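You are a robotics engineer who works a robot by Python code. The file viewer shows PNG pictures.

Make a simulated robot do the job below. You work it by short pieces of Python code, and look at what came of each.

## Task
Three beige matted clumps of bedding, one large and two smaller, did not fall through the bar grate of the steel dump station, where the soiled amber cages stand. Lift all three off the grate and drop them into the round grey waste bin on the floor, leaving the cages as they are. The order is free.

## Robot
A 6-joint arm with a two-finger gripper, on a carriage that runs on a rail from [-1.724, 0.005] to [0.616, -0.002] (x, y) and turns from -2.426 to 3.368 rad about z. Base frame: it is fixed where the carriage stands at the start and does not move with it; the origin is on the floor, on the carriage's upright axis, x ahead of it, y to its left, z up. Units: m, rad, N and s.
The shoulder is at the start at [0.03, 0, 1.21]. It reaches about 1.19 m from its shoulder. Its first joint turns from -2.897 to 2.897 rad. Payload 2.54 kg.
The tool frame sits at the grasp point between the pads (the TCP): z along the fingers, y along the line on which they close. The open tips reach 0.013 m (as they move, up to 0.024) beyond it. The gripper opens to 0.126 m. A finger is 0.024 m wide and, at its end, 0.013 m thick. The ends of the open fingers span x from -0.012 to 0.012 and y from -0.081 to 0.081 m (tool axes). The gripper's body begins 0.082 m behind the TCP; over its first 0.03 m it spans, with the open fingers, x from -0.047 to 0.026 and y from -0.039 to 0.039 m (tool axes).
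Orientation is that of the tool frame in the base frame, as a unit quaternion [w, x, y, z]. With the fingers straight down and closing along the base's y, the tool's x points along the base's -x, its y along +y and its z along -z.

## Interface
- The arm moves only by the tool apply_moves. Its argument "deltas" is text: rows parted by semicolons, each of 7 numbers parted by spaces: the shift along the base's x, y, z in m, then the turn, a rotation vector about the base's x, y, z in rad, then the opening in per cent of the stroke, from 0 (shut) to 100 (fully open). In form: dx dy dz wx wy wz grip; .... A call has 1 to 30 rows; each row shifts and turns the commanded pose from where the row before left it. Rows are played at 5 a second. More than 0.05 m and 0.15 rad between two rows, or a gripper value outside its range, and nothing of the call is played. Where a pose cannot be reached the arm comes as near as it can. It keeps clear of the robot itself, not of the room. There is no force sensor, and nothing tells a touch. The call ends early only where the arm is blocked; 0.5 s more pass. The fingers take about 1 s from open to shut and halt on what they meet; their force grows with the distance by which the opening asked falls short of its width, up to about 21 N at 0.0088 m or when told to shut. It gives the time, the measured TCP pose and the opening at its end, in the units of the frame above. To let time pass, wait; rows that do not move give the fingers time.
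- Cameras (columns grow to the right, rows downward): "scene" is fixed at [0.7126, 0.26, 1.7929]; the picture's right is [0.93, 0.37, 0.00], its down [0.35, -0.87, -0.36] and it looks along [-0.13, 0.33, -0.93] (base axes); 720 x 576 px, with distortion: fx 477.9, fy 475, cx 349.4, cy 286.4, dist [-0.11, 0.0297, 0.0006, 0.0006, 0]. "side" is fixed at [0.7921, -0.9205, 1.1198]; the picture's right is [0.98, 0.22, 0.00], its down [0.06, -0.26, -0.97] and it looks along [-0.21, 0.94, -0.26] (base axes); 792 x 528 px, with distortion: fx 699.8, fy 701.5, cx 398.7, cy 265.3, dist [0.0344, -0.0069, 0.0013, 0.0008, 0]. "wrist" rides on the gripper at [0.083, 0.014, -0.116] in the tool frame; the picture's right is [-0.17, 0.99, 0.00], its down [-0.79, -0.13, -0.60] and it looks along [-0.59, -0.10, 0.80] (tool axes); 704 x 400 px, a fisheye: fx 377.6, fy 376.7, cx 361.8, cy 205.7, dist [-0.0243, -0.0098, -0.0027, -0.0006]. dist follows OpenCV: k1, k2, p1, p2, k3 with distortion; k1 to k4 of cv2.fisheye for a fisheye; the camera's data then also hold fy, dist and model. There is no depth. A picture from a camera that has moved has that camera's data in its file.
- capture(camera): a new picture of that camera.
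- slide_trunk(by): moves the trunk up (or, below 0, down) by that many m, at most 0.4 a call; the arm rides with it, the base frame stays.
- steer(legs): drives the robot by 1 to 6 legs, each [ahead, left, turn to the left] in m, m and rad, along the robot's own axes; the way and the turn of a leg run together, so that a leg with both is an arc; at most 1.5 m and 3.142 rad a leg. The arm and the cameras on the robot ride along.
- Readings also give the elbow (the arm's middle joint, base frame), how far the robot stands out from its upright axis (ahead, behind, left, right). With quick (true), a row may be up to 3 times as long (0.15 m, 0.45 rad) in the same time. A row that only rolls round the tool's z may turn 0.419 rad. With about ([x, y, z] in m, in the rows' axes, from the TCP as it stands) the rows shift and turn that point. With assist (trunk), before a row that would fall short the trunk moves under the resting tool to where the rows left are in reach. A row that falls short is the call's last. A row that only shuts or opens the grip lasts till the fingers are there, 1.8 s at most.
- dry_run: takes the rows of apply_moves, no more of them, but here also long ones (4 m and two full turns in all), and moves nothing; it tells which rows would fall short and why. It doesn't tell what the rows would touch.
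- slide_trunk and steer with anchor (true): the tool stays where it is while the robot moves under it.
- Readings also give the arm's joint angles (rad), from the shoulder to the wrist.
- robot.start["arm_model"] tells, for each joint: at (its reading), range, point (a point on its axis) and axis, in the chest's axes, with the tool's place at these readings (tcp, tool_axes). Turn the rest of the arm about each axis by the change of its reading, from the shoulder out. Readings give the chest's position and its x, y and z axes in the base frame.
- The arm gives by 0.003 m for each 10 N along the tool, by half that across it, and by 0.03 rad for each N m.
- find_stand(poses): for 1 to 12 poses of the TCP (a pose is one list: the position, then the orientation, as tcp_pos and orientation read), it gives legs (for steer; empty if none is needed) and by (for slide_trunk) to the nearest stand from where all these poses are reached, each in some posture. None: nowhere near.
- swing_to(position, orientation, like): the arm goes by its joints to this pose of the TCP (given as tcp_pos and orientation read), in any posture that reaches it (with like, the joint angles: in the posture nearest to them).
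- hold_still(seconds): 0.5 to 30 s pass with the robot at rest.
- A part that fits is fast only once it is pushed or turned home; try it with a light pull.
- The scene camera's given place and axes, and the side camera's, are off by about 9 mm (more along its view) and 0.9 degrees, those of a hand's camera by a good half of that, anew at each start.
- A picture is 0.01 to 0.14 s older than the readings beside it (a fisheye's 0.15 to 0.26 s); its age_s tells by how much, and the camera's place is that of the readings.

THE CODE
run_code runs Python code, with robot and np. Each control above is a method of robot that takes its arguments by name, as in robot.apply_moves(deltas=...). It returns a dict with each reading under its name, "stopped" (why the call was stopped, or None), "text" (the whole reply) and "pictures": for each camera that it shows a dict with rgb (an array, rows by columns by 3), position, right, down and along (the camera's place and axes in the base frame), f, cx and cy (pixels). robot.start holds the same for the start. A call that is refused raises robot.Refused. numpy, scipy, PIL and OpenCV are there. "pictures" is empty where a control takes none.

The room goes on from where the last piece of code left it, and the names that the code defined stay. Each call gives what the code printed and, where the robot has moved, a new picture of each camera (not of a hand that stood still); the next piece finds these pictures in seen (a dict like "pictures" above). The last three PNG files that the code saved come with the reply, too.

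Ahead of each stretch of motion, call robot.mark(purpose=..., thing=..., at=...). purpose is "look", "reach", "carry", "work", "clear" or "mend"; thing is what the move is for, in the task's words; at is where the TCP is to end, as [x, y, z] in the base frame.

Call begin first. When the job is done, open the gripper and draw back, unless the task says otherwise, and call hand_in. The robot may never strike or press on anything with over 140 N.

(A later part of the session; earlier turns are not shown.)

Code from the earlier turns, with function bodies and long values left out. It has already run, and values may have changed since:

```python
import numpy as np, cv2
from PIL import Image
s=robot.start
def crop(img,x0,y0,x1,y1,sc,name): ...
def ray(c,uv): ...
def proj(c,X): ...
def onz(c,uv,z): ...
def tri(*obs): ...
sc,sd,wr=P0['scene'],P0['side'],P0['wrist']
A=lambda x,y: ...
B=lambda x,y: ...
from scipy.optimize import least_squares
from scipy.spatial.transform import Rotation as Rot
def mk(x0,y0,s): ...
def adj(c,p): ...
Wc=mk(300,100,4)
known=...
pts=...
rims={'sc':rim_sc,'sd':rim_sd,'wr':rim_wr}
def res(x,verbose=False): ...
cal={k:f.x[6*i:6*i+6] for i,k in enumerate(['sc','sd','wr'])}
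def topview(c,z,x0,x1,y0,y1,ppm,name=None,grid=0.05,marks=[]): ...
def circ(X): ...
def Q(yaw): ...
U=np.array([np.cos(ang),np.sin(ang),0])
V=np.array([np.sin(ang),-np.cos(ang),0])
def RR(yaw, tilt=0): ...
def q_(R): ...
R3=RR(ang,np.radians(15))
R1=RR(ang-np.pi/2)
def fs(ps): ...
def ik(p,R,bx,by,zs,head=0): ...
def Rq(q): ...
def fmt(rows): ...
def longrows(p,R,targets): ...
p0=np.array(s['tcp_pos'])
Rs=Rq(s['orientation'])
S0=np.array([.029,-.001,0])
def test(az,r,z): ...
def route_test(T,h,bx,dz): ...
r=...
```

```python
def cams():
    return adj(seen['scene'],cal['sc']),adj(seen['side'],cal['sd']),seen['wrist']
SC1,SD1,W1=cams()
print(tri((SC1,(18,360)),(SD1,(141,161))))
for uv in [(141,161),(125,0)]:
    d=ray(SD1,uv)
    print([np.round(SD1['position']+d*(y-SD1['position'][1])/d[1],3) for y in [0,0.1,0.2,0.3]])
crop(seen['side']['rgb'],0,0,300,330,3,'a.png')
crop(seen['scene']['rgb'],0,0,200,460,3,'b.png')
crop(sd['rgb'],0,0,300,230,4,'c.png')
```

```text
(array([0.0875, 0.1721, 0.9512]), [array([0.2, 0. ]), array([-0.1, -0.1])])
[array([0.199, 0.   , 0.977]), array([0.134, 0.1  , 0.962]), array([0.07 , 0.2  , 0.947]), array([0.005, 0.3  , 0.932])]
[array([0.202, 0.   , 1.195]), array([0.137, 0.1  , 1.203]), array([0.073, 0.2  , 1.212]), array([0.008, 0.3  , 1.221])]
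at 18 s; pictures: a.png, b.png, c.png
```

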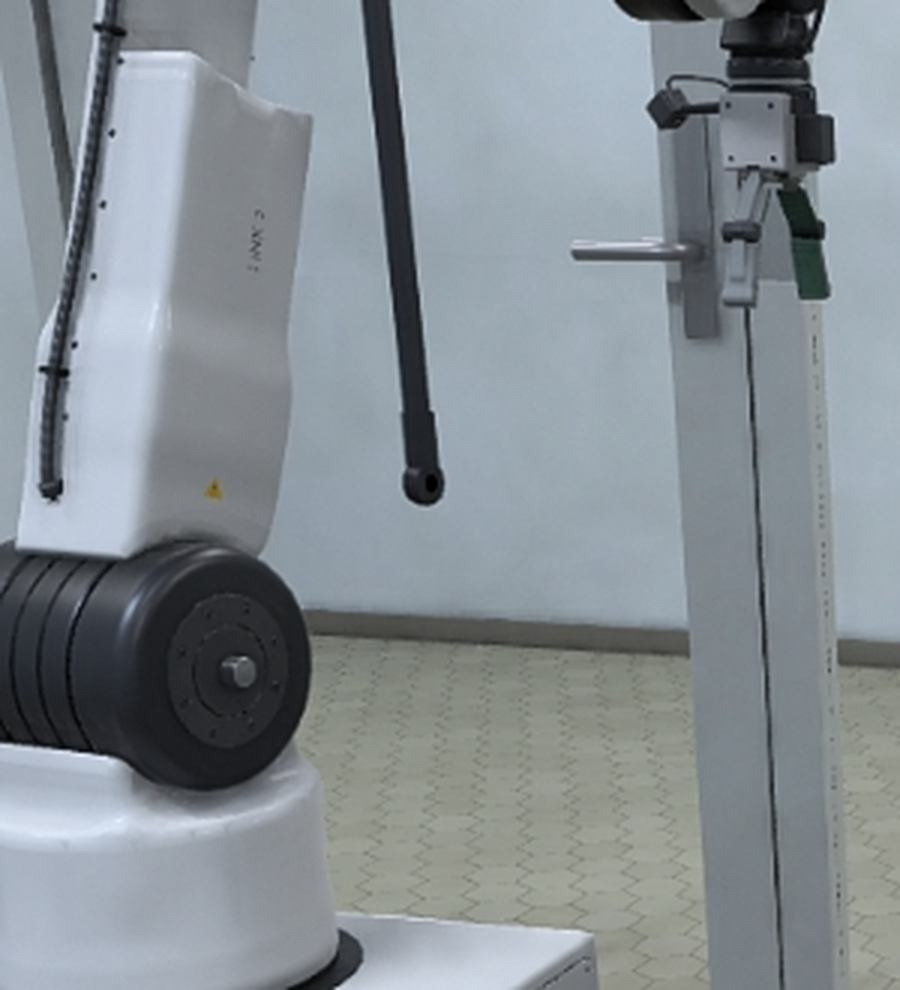

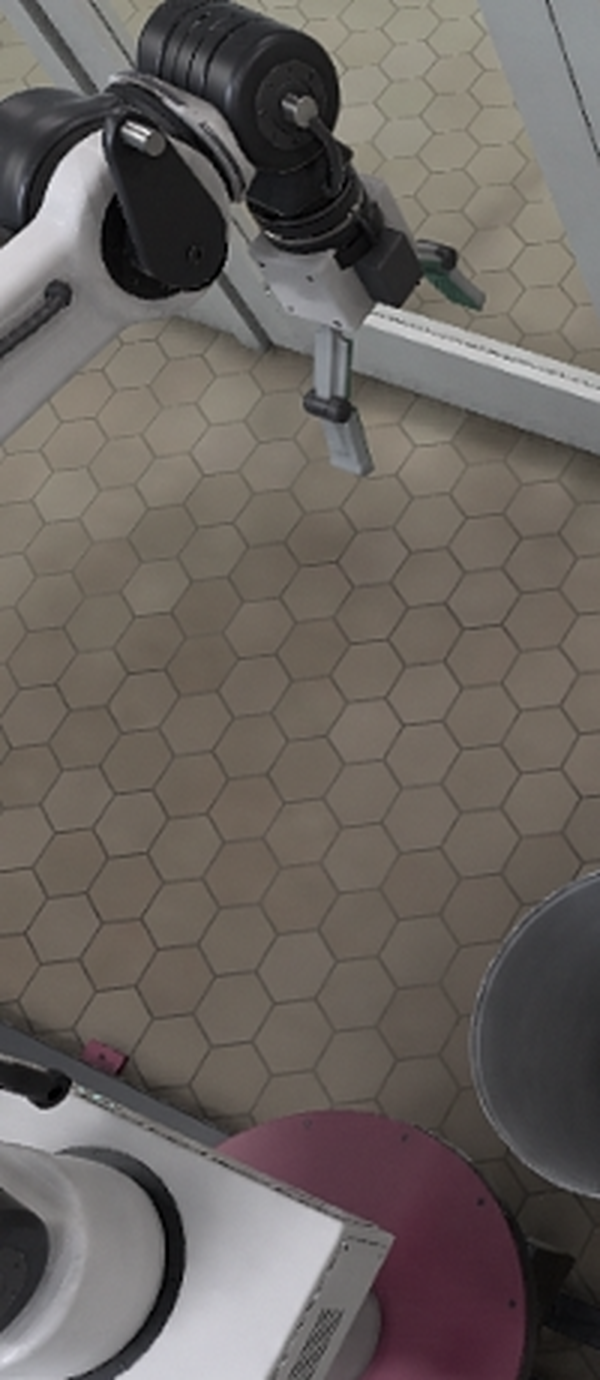

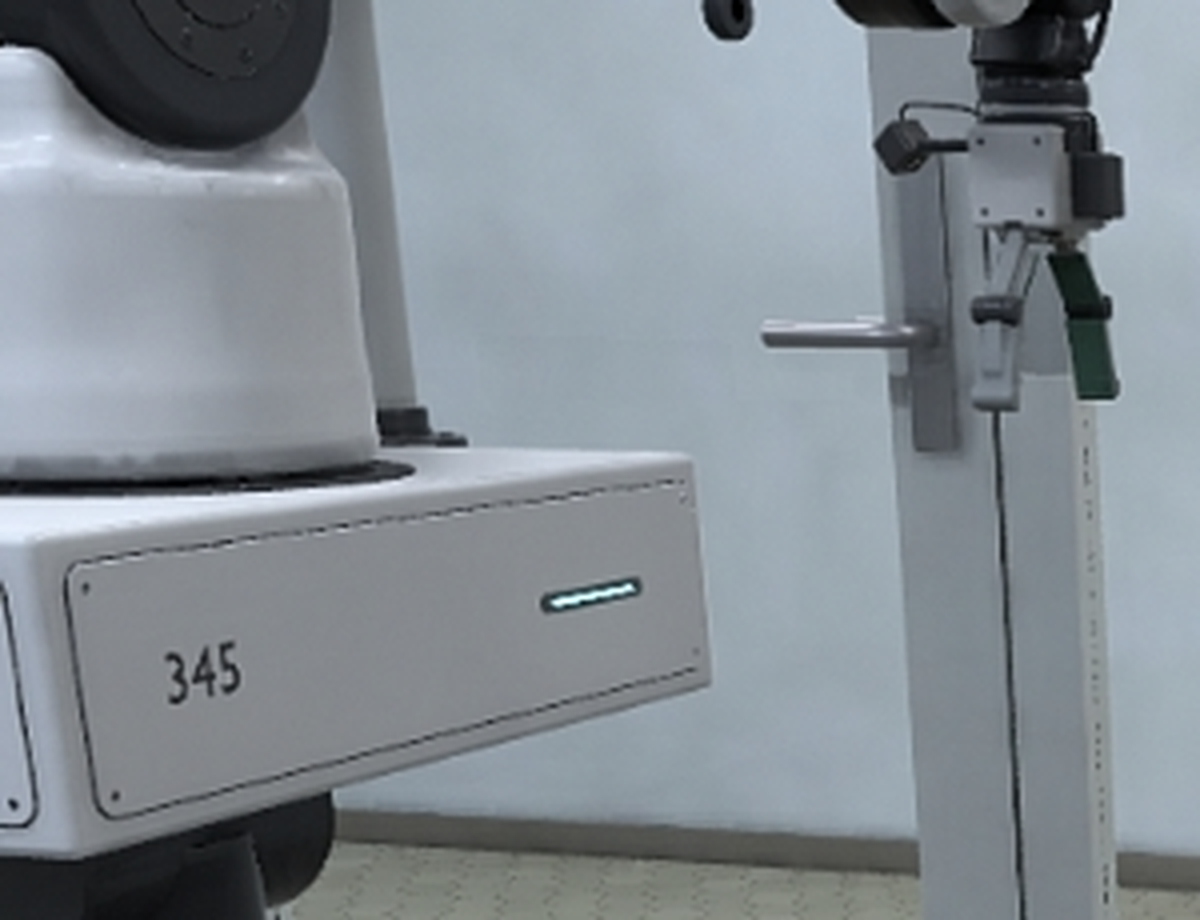

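```python
h=1.583+0.003; d=0.612
r=robot.steer(legs=[[d*np.cos(h),-d*np.sin(h),0]]); print(r['text']); last=r
```

```text
time_s: 22.1
tcp_pos: [0.7019, 0.6756, 1.0392]
orientation: [-0.002, -0.01, 1.0, -0.001]
gripper_width: 0.1248
joint angles: [0.152, 0.323, 0.0, 1.62, 0.003, 1.573, 1.414]
elbow: [0.6309, 0.1676, 1.298]
trunk travel left (down, up): [-0.092, 0.398]
robot x, y, heading: [0.6135, -0.001, 1.586]
stands out: [0.757, 0.237, 2.57, 0.237]
chest position: [0.6142, -0.0017, 0.8724]
chest axes: [[-0.0143, 0.9999, 0.0001], [-0.9999, -0.0143, 0.0], [0.0, -0.0001, 1.0]]
at 22 s; pictures: scene, wrist, side
```

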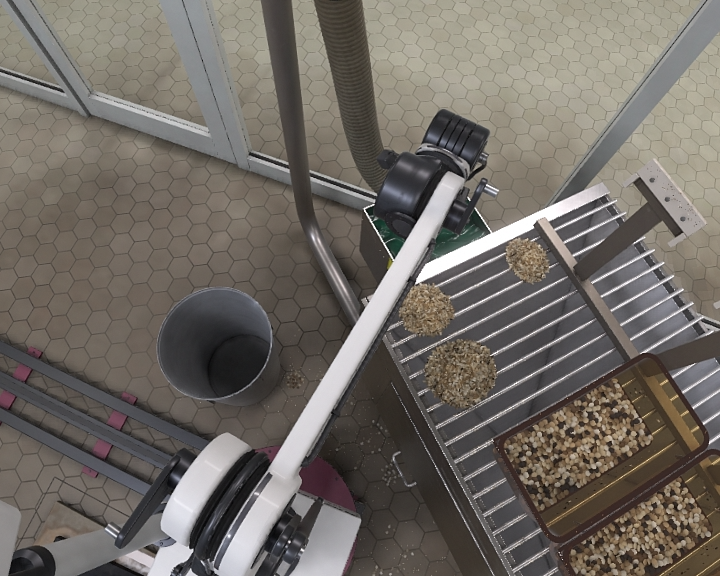

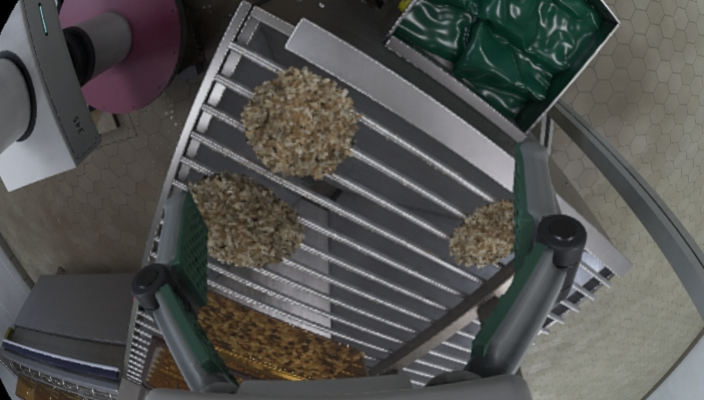

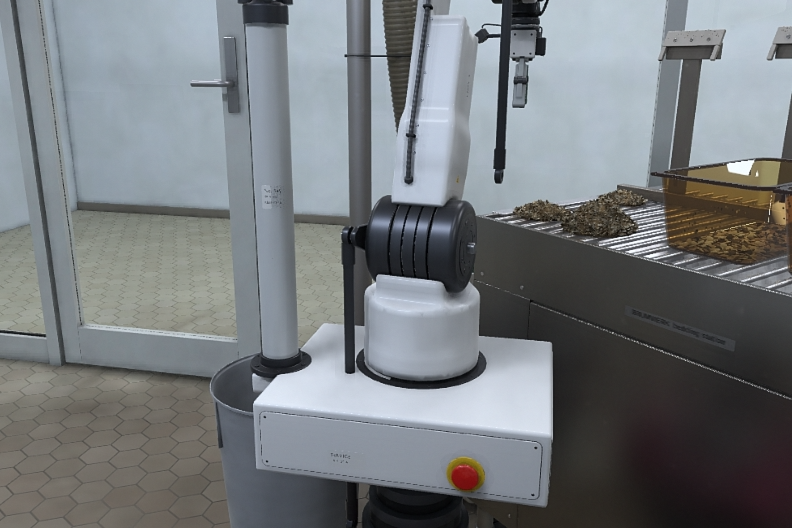

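```python
SC2,SD2,W2=cams(); W2raw=seen['wrist']; side2=seen['side']; scene2=seen['scene']
a=np.hstack([sc['rgb'][270:420,140:300],seen['scene']['rgb'][270:420,140:300]]); Image.fromarray(a).resize((1280,600),Image.LANCZOS).save('a.png')
crop(W2['rgb'],170,0,450,290,4,'b.png')
crop(seen['side']['rgb'],470,0,570,120,8,'c.png')
g=lambda im:cv2.cvtColor(im,cv2.COLOR_RGB2GRAY).astype(np.float32)
print(cv2.phaseCorrelate(g(sc['rgb'][280:410,150:285]),g(seen['scene']['rgb'][280:410,150:285])))
```

```text
((0.1892072125993849, 0.7350787771980833), 0.7126127659048073)
at 22 s; pictures: a.png, b.png, c.png
```

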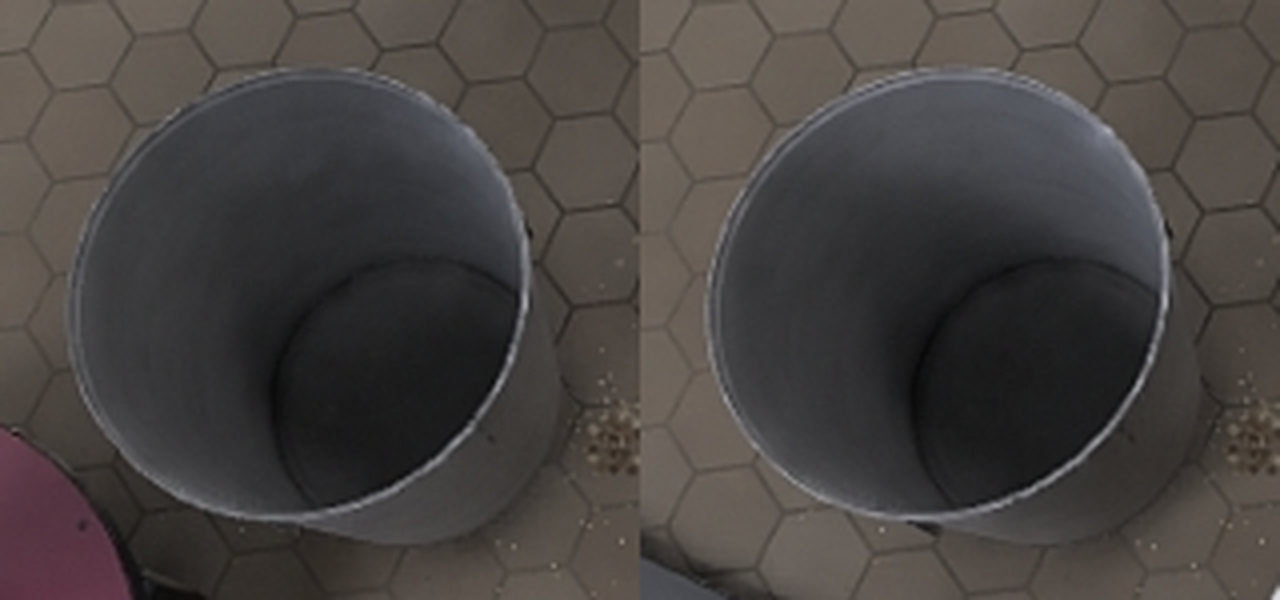

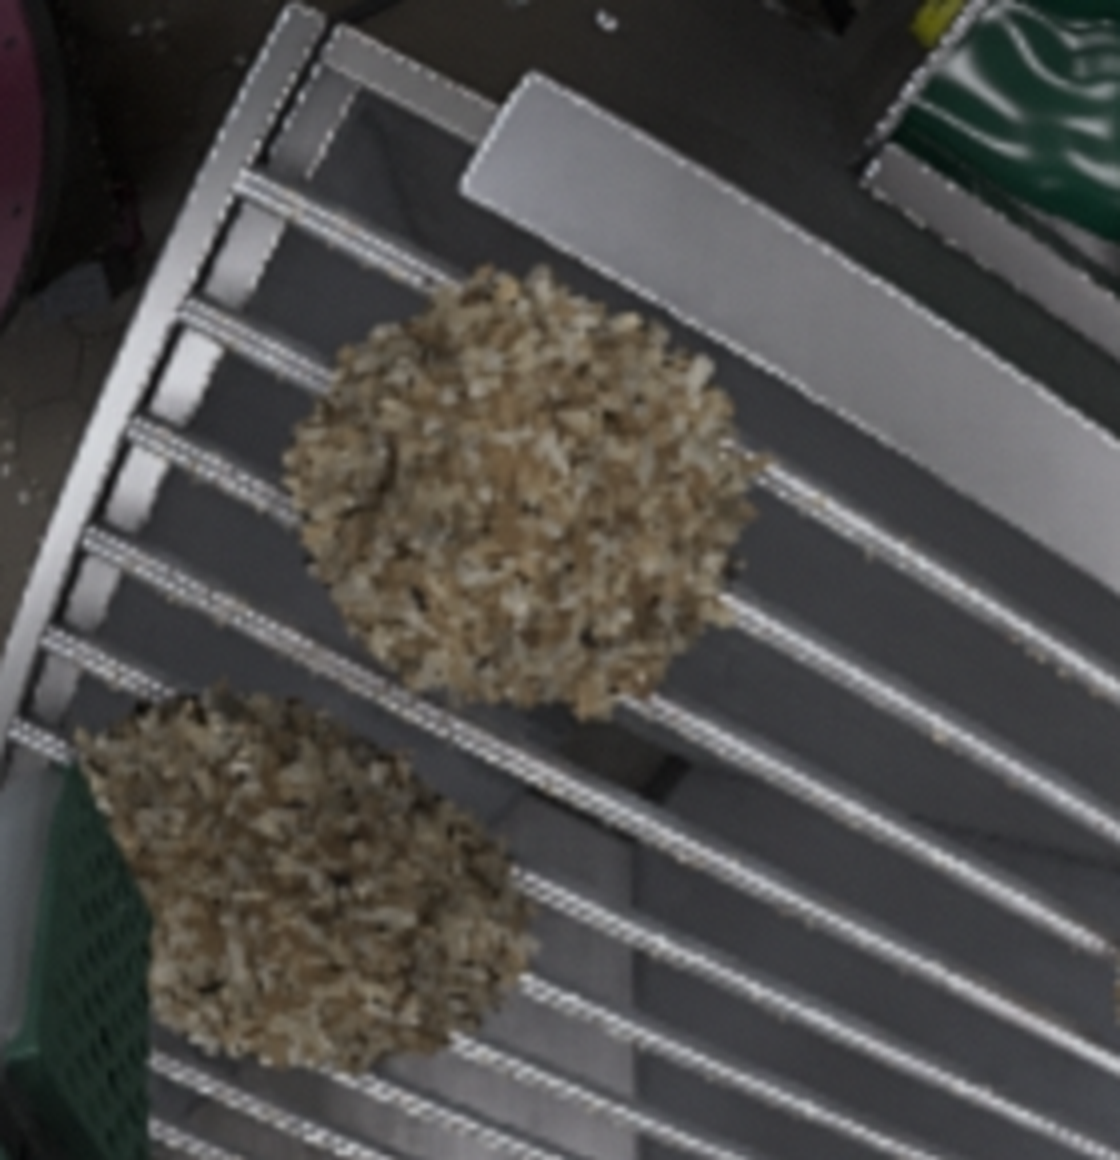

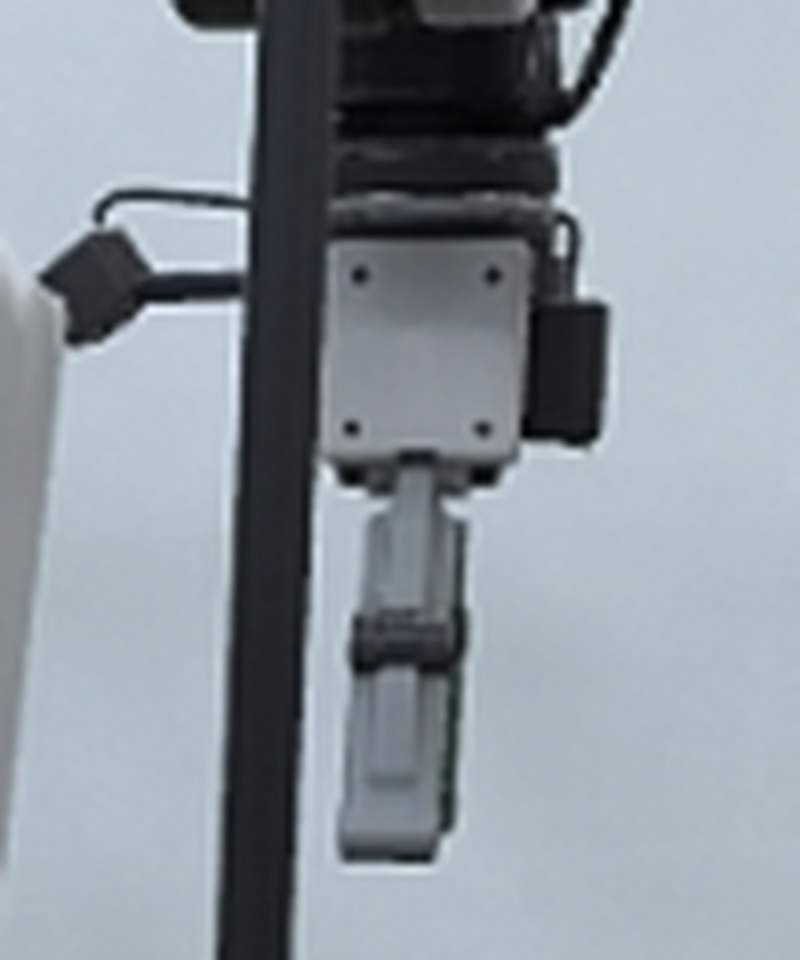

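```python
print(cv2.phaseCorrelate(g(sc['rgb'][280:410,150:285]),g(SC1['rgb'][280:410,150:285])))
Wb=mk(170,0,4); w2=lambda x,y:Wb([(x,y)])[0]
def tool2base(r,v): return np.array(r['tcp_pos'])+Rq(r['orientation']).apply(v)
def adjw(c,p):  # mount error in the camera's own axes
    M=np.stack([c['right'],c['down'],c['along']],1)
    return adj(c,np.r_[M@p[:3],M@p[3:6]])
Sb=mk(340,280,8); sb=lambda x,y:Sb([(x,y)])[0]
pts[0]['w2']=w2(288,5)
pts2=pts+[{'sc':sb(345,35),'w2':w2(528,72),'wr':Wc([(338,1050)])[0]},{'sc':sb(395,132),'w2':w2(462,186)},
 {'sc':sb(283,288),'w2':w2(243,181)},{'sc':sb(345,412),'w2':w2(186,311)},{'sc':sb(413,535),'w2':w2(132,429)},{'sc':sb(480,660),'w2':w2(89,540)},{'sc':sb(552,790),'w2':w2(48,637)},
 {'sc':A(443,48),'w2':np.array([618.5,21.])}]
known2=known+[('sd',mk(470,0,8)([(388,860)])[0],tool2base(last,[0,-0.075,0.013]))]
RAW={'sc':sc,'sd':sd,'wr':wr,'w2':W2raw}
def CC(x):
    return {k:(adj(c,x[0:6]) if k=='sc' else adj(c,x[6:12]) if k=='sd' else adjw(c,x[12:18])) for k,c in RAW.items()}
def res2(x,verbose=False):
    C=CC(x); r=[]
    for i,(sp,sr) in enumerate([(.006,.009),(.006,.009),(.003,.0055)]):
        r+=list(x[6*i:6*i+3]/sp)+list(x[6*i+3:6*i+6]/sr)
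    b=x[18:22]
    for k in rims:
        X=onz(C[k],rims[k],b[2])[:,:2]; r+=list((np.linalg.norm(X-b[:2],axis=1)-b[3])/(.004 if k!='sd' else .008))
    for k,uv,X in known2:
        e=(proj(C[k],X)-uv); r+=list(e/1.2)
        if verbose: print('known',k,e)
    for j,p in enumerate(pts2):
        X=x[22+3*j:25+3*j]; E=[]
        for k,uv in p.items():
            e=proj(C[k],X)-uv; r+=list(e/(1.0 if k[0]=='s' else 1.6)); E.append((k,np.round(e,1)))
        if verbose: print(j,X,E)
    return np.array(r)
def solve():
    global f2,CA
    C=CC(np.r_[cal['sc'],cal['sd'],np.zeros(6)])
    x0=np.r_[cal['sc'],cal['sd'],np.zeros(6),.242,.405,.45,.169,np.ravel([tri(*[(C[k],v) for k,v in p.items()])[0] for p in pts2])]
    f2=least_squares(res2,x0,loss='soft_l1',x_scale=.01); res2(f2.x,True); print(f2.x[:18].reshape(3,6),f2.x[18:22]); CA=CC(f2.x)
solve()
def uvview(c,z,u0,u1,v0,v1,ppm,name=None,grid=.02):
    W=int((u1-u0)*ppm);H=int((v1-v0)*ppm)
    UU,VV=np.meshgrid(u0+(np.arange(W)+.5)/ppm,v0+(np.arange(H)+.5)/ppm)
    P=UU.reshape(-1,1)*U+VV.reshape(-1,1)*V+[0,0,z]
    uv=proj(c,P).astype(np.float32).reshape(H,W,2)
    im=cv2.remap(c['rgb'],uv[...,0],uv[...,1],cv2.INTER_CUBIC).copy()
    for gg in np.arange(np.ceil(u0/grid)*grid,u1,grid):
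        u=int((gg-u0)*ppm); cv2.line(im,(u,0),(u,H),(0,200,255),1); cv2.putText(im,'%.2f'%gg,(u+2,12),0,.4,(255,255,0),1)
    for gg in np.arange(np.ceil(v0/grid)*grid,v1,grid):
        v=int((gg-v0)*ppm); cv2.line(im,(0,v),(W,v),(0,200,255),1); cv2.putText(im,'%.2f'%gg,(2,v-2),0,.4,(255,255,0),1)
    if name: Image.fromarray(im).save(name)
    return im
uvview(CA['w2'],.805,.83,1.33,.07,.43,2600,'a.png');uvview(CA['sc'],.805,.83,1.33,.07,.43,2600,'b.png');
```

```text
((0.4173369418656989, 0.4996229980402802), 0.9320508687420964)
known sd [-0.5936  0.1554]
known sd [1.3244 0.45  ]
known sc [ 0.3879 -1.775 ]
known sc [-2.1513  1.313 ]
known sd [ 0.0212 -0.5461]
0 [0.626  0.5733 0.7962] [('sc', array([-0.2,  0.2])), ('sd', array([ 0.1, -0.1])), ('wr', array([-0.4,  0.3])), ('w2', array([ 0.5, -0.2]))]
1 [0.937  0.8966 0.8209] [('sc', array([0.6, 0.2])), ('sd', array([-0.6,  0.1]))]
2 [0.5126 0.9041 0.585 ] [('sc', array([0.1, 0. ])), ('sd', array([-0. , -0.1])), ('wr', array([-0. , -0.1]))]
3 [0.951  0.3739 0.9292] [('sc', array([0., 0.])), ('sd', array([-0.,  0.]))]
4 [0.6453 0.5538 0.6721] [('sc', array([-0., -0.])), ('sd', array([0., 0.]))]
5 [0.7354 0.4741 0.6724] [('sc', array([-0.2, -0. ])), ('sd', array([0.1, 0. ]))]
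6 [0.7547 0.4538 0.6528] [('sc', array([-0.5, -0.4])), ('sd', array([0.2, 0.4])), ('wr', array([-0.1,  1.7]))]
7 [0.5078 0.9002 0.3003] [('sd', array([ 0.1, -0.1])), ('wr', array([-0.4, -0.4])), ('sc', array([ 0.1, -0.1]))]
8 [0.6568 0.6263 0.7949] [('sc', array([-0.4,  0.3])), ('w2', array([0.3, 0.1])), ('wr', array([0.3, 0.4]))]
9 [0.6811 0.605  0.7968] [('sc', array([0.3, 0. ])), ('w2', array([-0.2, -0.3]))]
10 [0.6675 0.5508 0.7959] [('sc', array([-0.1, -0. ])), ('w2', array([0.1, 0.2]))]
11 [0.6969 0.525  0.7943] [('sc', array([0.5, 0. ])), ('w2', array([-0.3, -0.5]))]
12 [0.7255 0.4994 0.795 ] [('sc', array([ 0.3, -0. ])), ('w2', array([-0.2, -0.3]))]
13 [0.7543 0.4743 0.795 ] [('sc', array([ 0.5, -0. ])), ('w2', array([-0.4, -0.5]))]
14 [0.7829 0.4482 0.7943] [('sc', array([-0.1,  0. ])), ('w2', array([0.1, 0.1]))]
15 [0.7069 1.1227 0.5874] [('sc', array([ 0. , -0.2])), ('w2', array([-0.3,  0.1]))]
[[ 0.0076 -0.0105  0.0076 -0.0135 -0.0136  0.0028]
 [ 0.0013  0.0013 -0.002  -0.0177 -0.0048  0.0004]
 [ 0.0007 -0.0029 -0.0014 -0.0023  0.001   0.0031]] [0.2435 0.4057 0.4478 0.1699]
at 22 s; pictures: a.png, b.png
```

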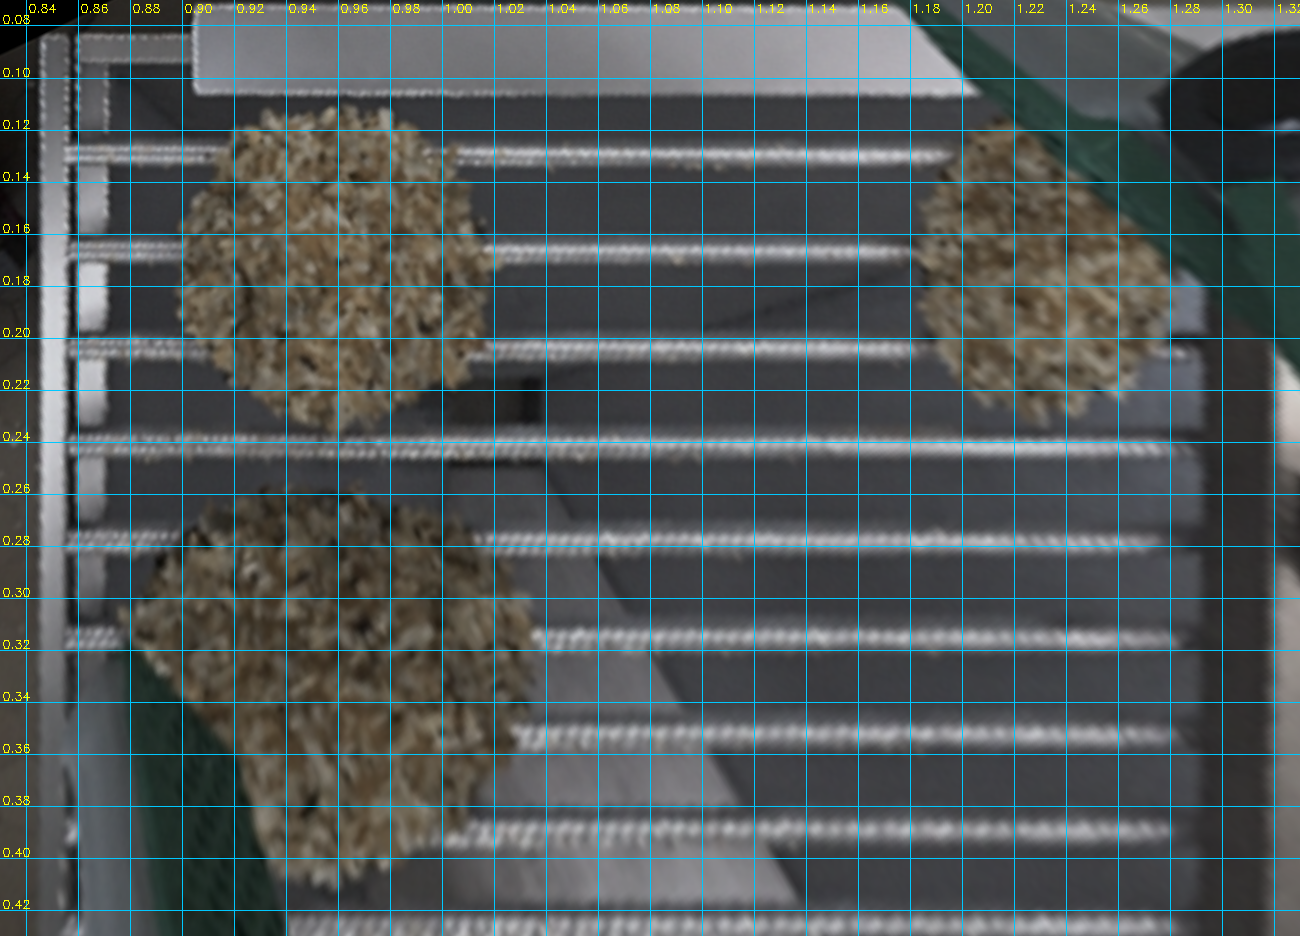

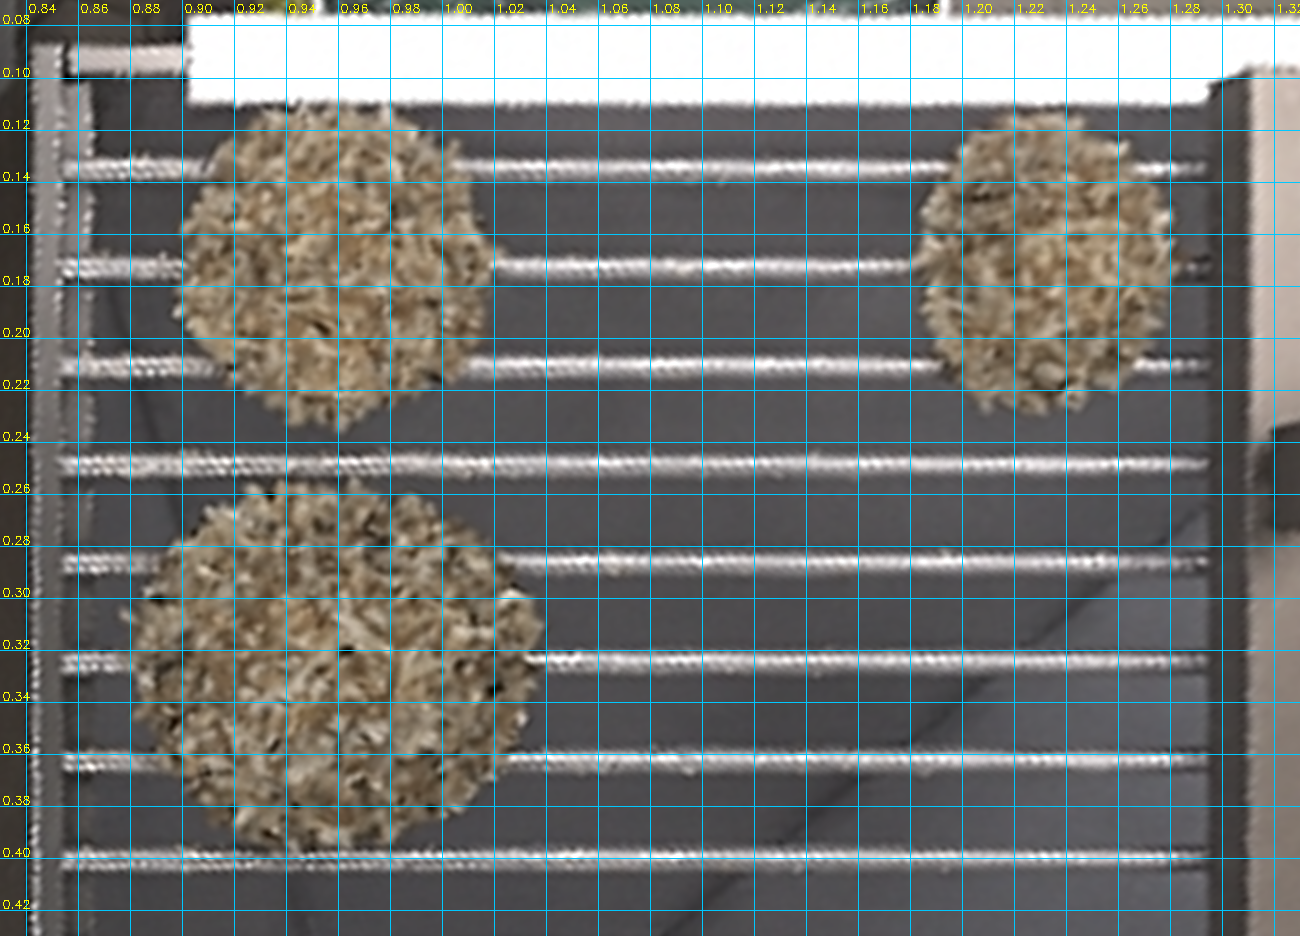

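```python
from scipy.interpolate import PchipInterpolator
from scipy.spatial.transform import Slerp
ZB=0.796
def P(u,v,z): return u*U+v*V+np.array([0,0,z])
def uvz(p): p=np.array(p); return np.array([p@U,p@V,p[2]])
def path(start,wps,g0,step=0.042,rstep=0.13,ease=2.0):
    ps=[np.array(start['tcp_pos'],float)]+[np.array(w[0],float) for w in wps]
    Rs_=[Rq(start['orientation'])]+[w[1] for w in wps]; gs=[g0]+[w[2] for w in wps]
    seg=[max(np.linalg.norm(ps[i+1]-ps[i])/step,(Rs_[i+1]*Rs_[i].inv()).magnitude()/rstep,.3) for i in range(len(wps))]
    t=np.r_[0,np.cumsum(seg)]
    fp=PchipInterpolator(t,np.array(ps)); fr=Slerp(t,Rot.concatenate(Rs_))
    tt=np.linspace(0,t[-1],600); pp=fp(tt); rr=fr(tt)
    cost=np.r_[0,np.cumsum(np.maximum(np.linalg.norm(np.diff(pp,axis=0),axis=1)/step,(rr[1:]*rr[:-1].inv()).magnitude()/rstep)+1e-9)]
    n=int(np.ceil(cost[-1]+ease)); k=np.arange(n)+.5
    w=np.minimum(1,np.minimum(k,n-k)/max(ease,1e-6)); sfr=np.r_[0,np.cumsum(w)]/w.sum()
    ts=np.clip(np.interp(sfr*cost[-1],cost,tt),0,t[-1]); pp=fp(ts); rr=fr(ts); gg=np.interp(ts,t,gs)
    rows=[[*(pp[i+1]-pp[i]),*(rr[i+1]*rr[i].inv()).as_rotvec(),gg[i+1]] for i in range(n)]
    assert max(np.linalg.norm(r[:3]) for r in rows)<0.05 and max(np.linalg.norm(r[3:6]) for r in rows)<0.15
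    return rows
def play(rows):
    global last
    assert len(rows)<=30,len(rows)
    last=robot.apply_moves(deltas=fmt(rows))
    print('stopped',last['stopped'],'t',last['time_s'],'tcp',last['tcp_pos'],'uvz',uvz(last['tcp_pos']),'q',last['orientation'],'w',last['gripper_width'],'j',last['joint angles'])
    return last
def check(rows): t=robot.dry_run(deltas=fmt(rows))['text']; print(len(rows),t); return t.startswith('every')
robot.mark(purpose="reach",thing="near small clump of bedding",at=[float(x) for x in P(.958,.171,.813)])
rows=path(last,[(P(.958,.171,.93),R1,100),(P(.958,.171,.868),R1,100)],100)
if check(rows): play(rows)
```

```text
10 every row is in reach
stopped None t 24.6 tcp [0.7652, 0.6037, 0.8684] uvz [0.9596 0.1706 0.8684] q [0.001, 0.355, 0.935, 0.002] w 0.1245 j [0.271, 0.293, 0.0, 2.063, -0.002, 1.567, 2.039]
at 25 s; pictures: scene, wrist, side
```

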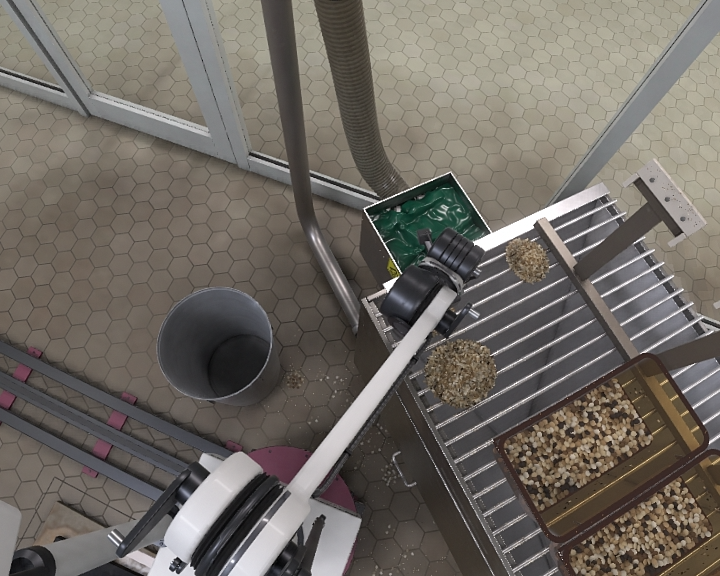

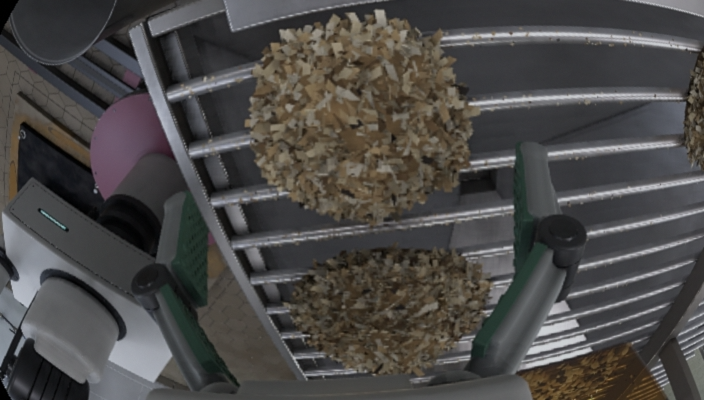

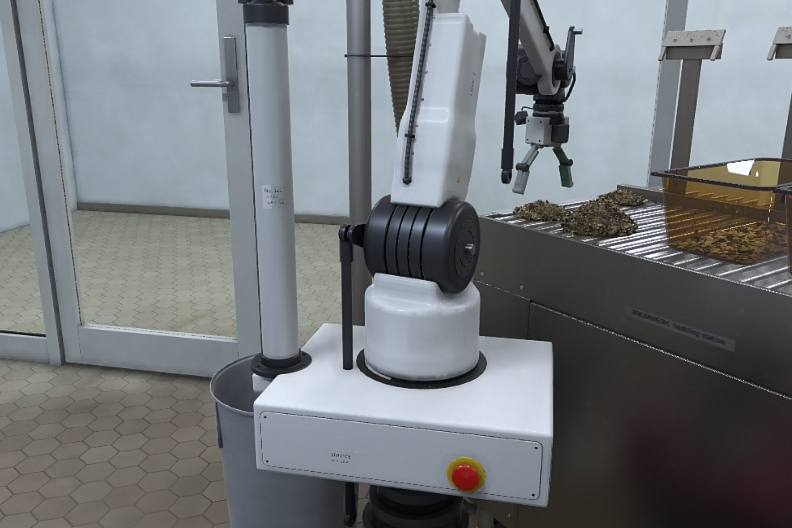

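```python
W3raw=seen['wrist']; last3=last
W3=adjw(W3raw,f2.x[12:18]); SDn=adj(seen['side'],f2.x[6:12])
a=uvview(W3,ZB-.003,.83,1.10,.07,.43,2400); b=uvview(CA['sc'],ZB-.003,.83,1.10,.07,.43,2400)
Image.fromarray(np.hstack([a,b])).save('a.png')
im=cv2.resize(W3['rgb'],None,fx=2,fy=2,interpolation=cv2.INTER_CUBIC)
for sy in (-1,1):
  for sx in (-1,1):
    for yy in (.0625,.0755):
        q=proj(W3,tool2base(last,[sx*.012,sy*yy,.013]))*2+.5; cv2.circle(im,(int(q[0]),int(q[1])),3,(255,0,0),-1)
Image.fromarray(im).save('b.png')
im=cv2.resize(SDn['rgb'][120:250,490:660],None,fx=7,fy=7,interpolation=cv2.INTER_CUBIC)
for sy in (-1,1):
  for sx in (-1,1):
    for yy in (.0625,.0755):
        q=(proj(SDn,tool2base(last,[sx*.012,sy*yy,.013]))-[490,120]+.5)*7; cv2.circle(im,(int(q[0]),int(q[1])),3,(255,0,0),-1)
Image.fromarray(im).save('c.png')
```

```text
at 25 s; pictures: a.png, b.png, c.png
```

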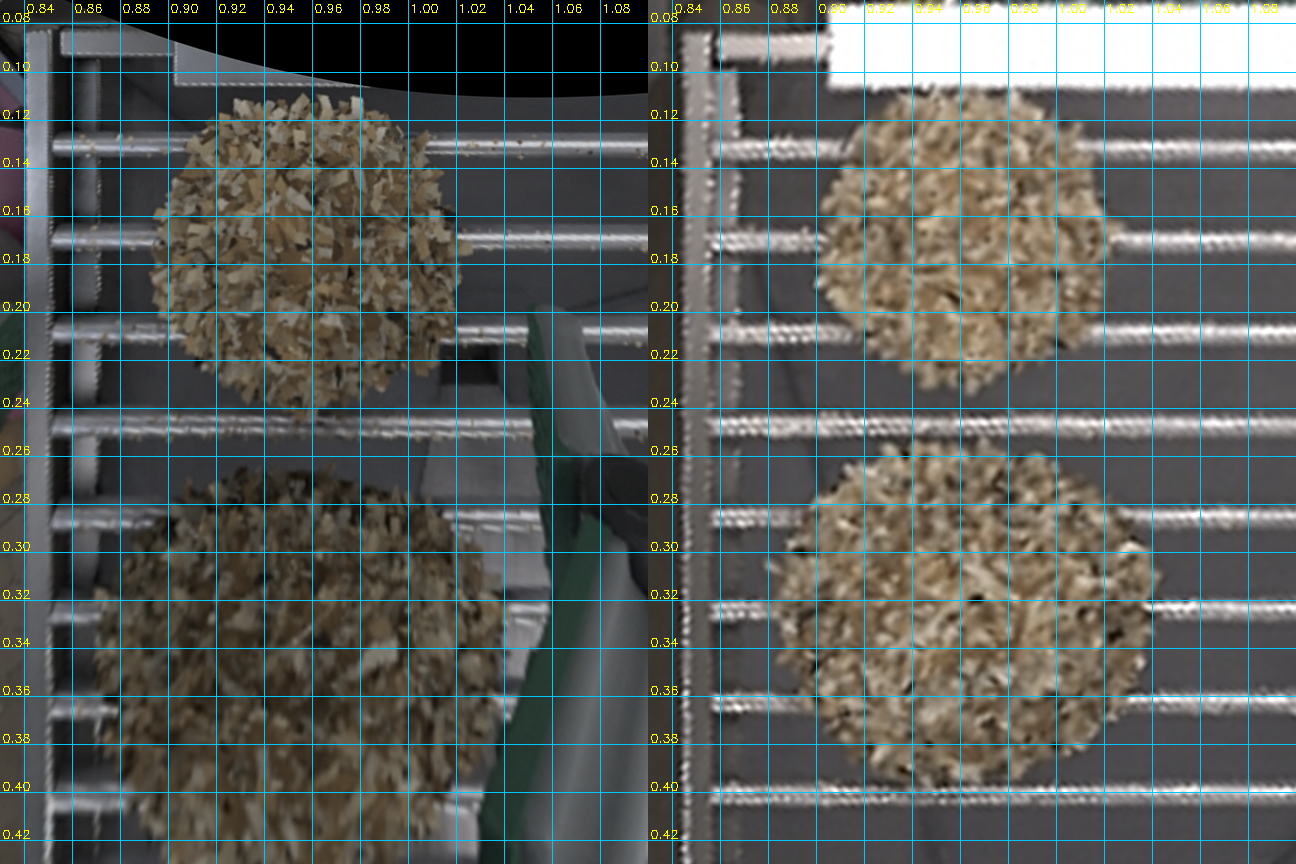

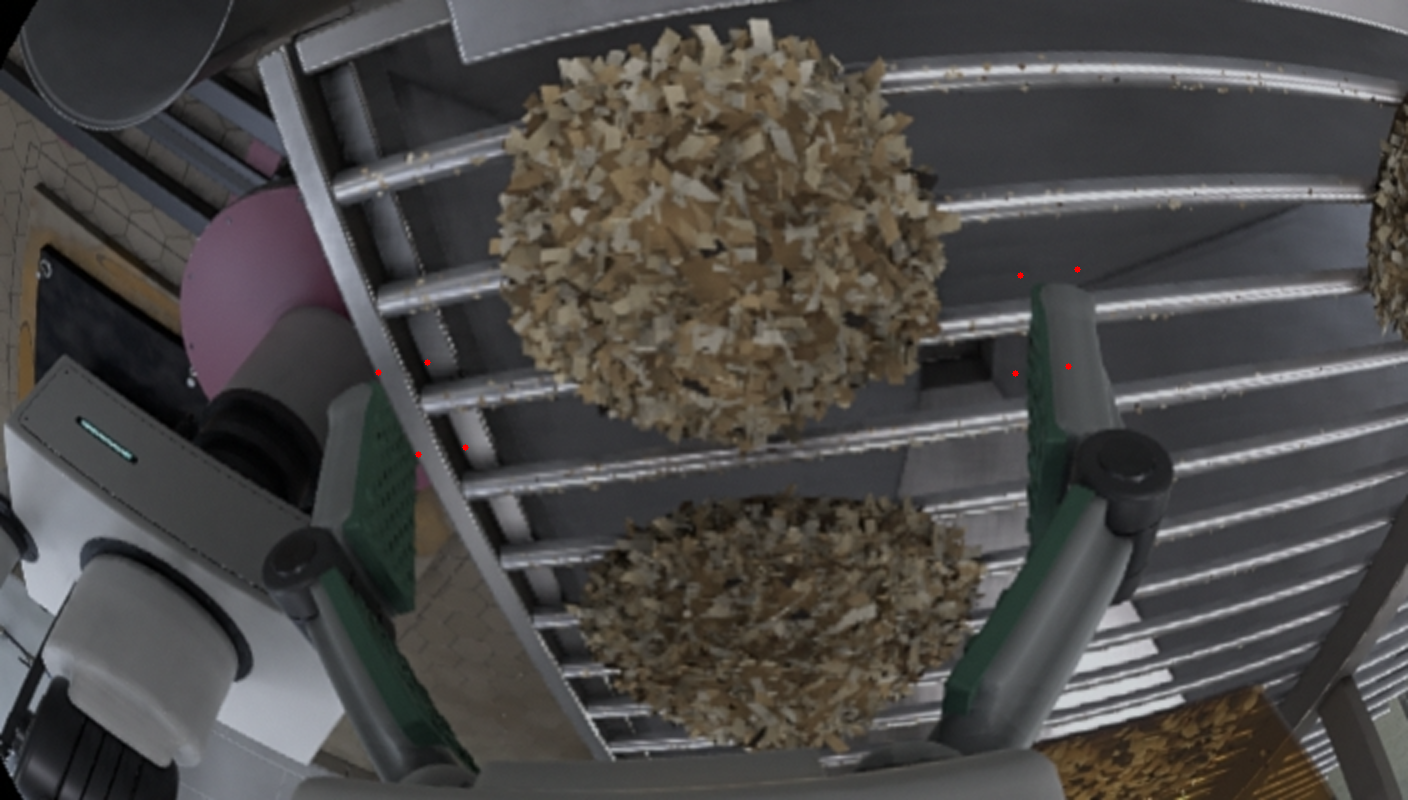

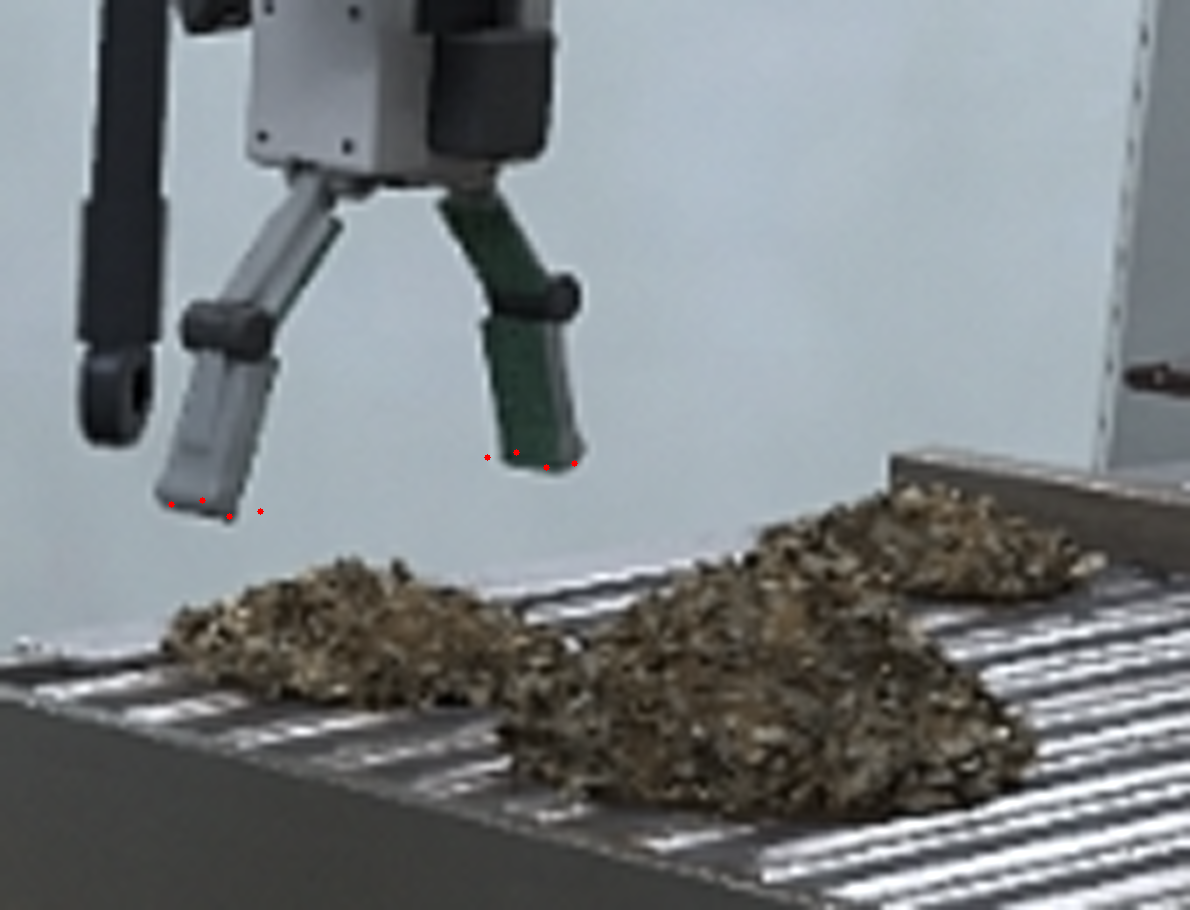

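```python
ZB=0.798
def ext(gp):  # how far the tips reach beyond the TCP at an opening in per cent
    y=0.068*gp/100; return -0.085+np.sqrt(0.109**2-(y-0.02)**2)
rows=path(last,[(P(.958,.171,ZB+.003+ext(100)),R1,100)],100,step=.02)
gp=100
for gn in [88,76,64,52]:
    rows.append([0,0,ext(gn)-ext(gp),0,0,0,gn]); gp=gn
rows+=[[0,0,0,0,0,0,gp]]*2
play(rows)
```

```text
stopped None t 27.1 tcp [0.7638, 0.6009, 0.8244] uvz [0.9566 0.1714 0.8244] q [0.001, 0.353, 0.935, -0.001] w 0.0641 j [0.269, 0.344, 0.0, 2.166, -0.002, 1.573, 2.04]
at 27 s; pictures: scene, wrist, side
```

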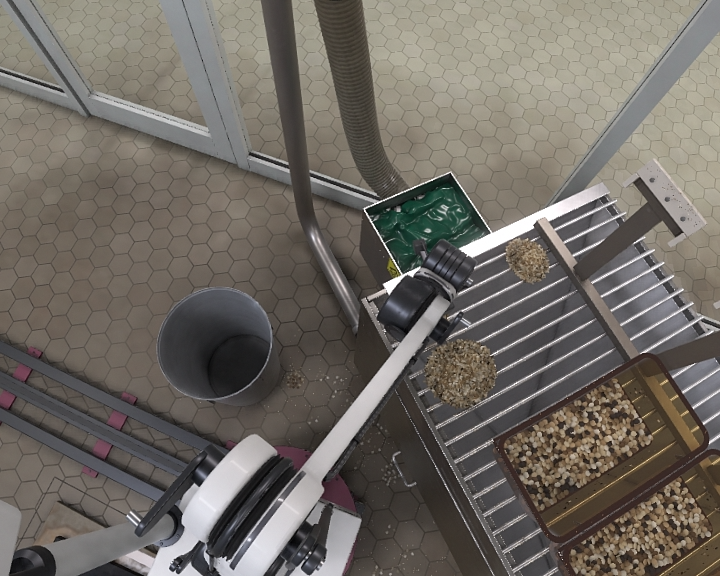

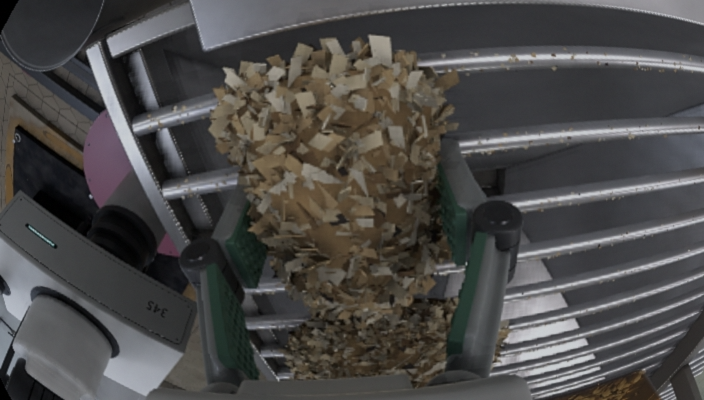

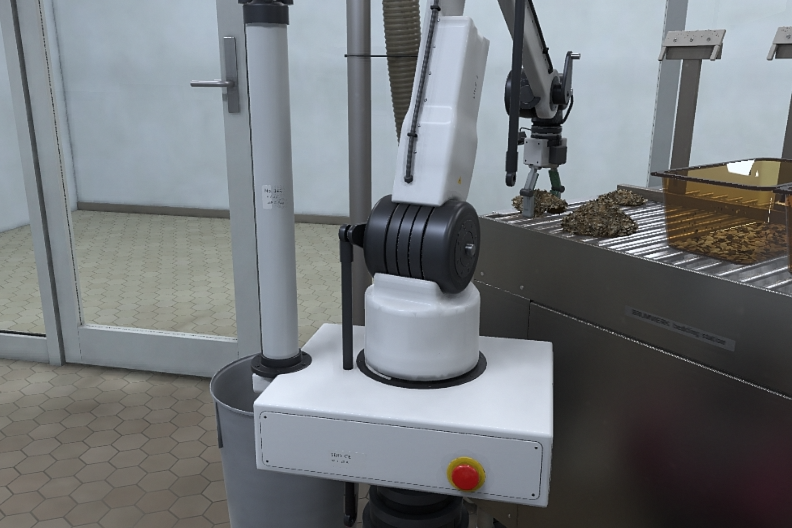

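```python
crop(seen['side']['rgb'],490,130,620,250,8,'a.png')
crop(seen['wrist']['rgb'],150,10,550,400,3,'b.png')
```

```text
at 27 s; pictures: a.png, b.png
```

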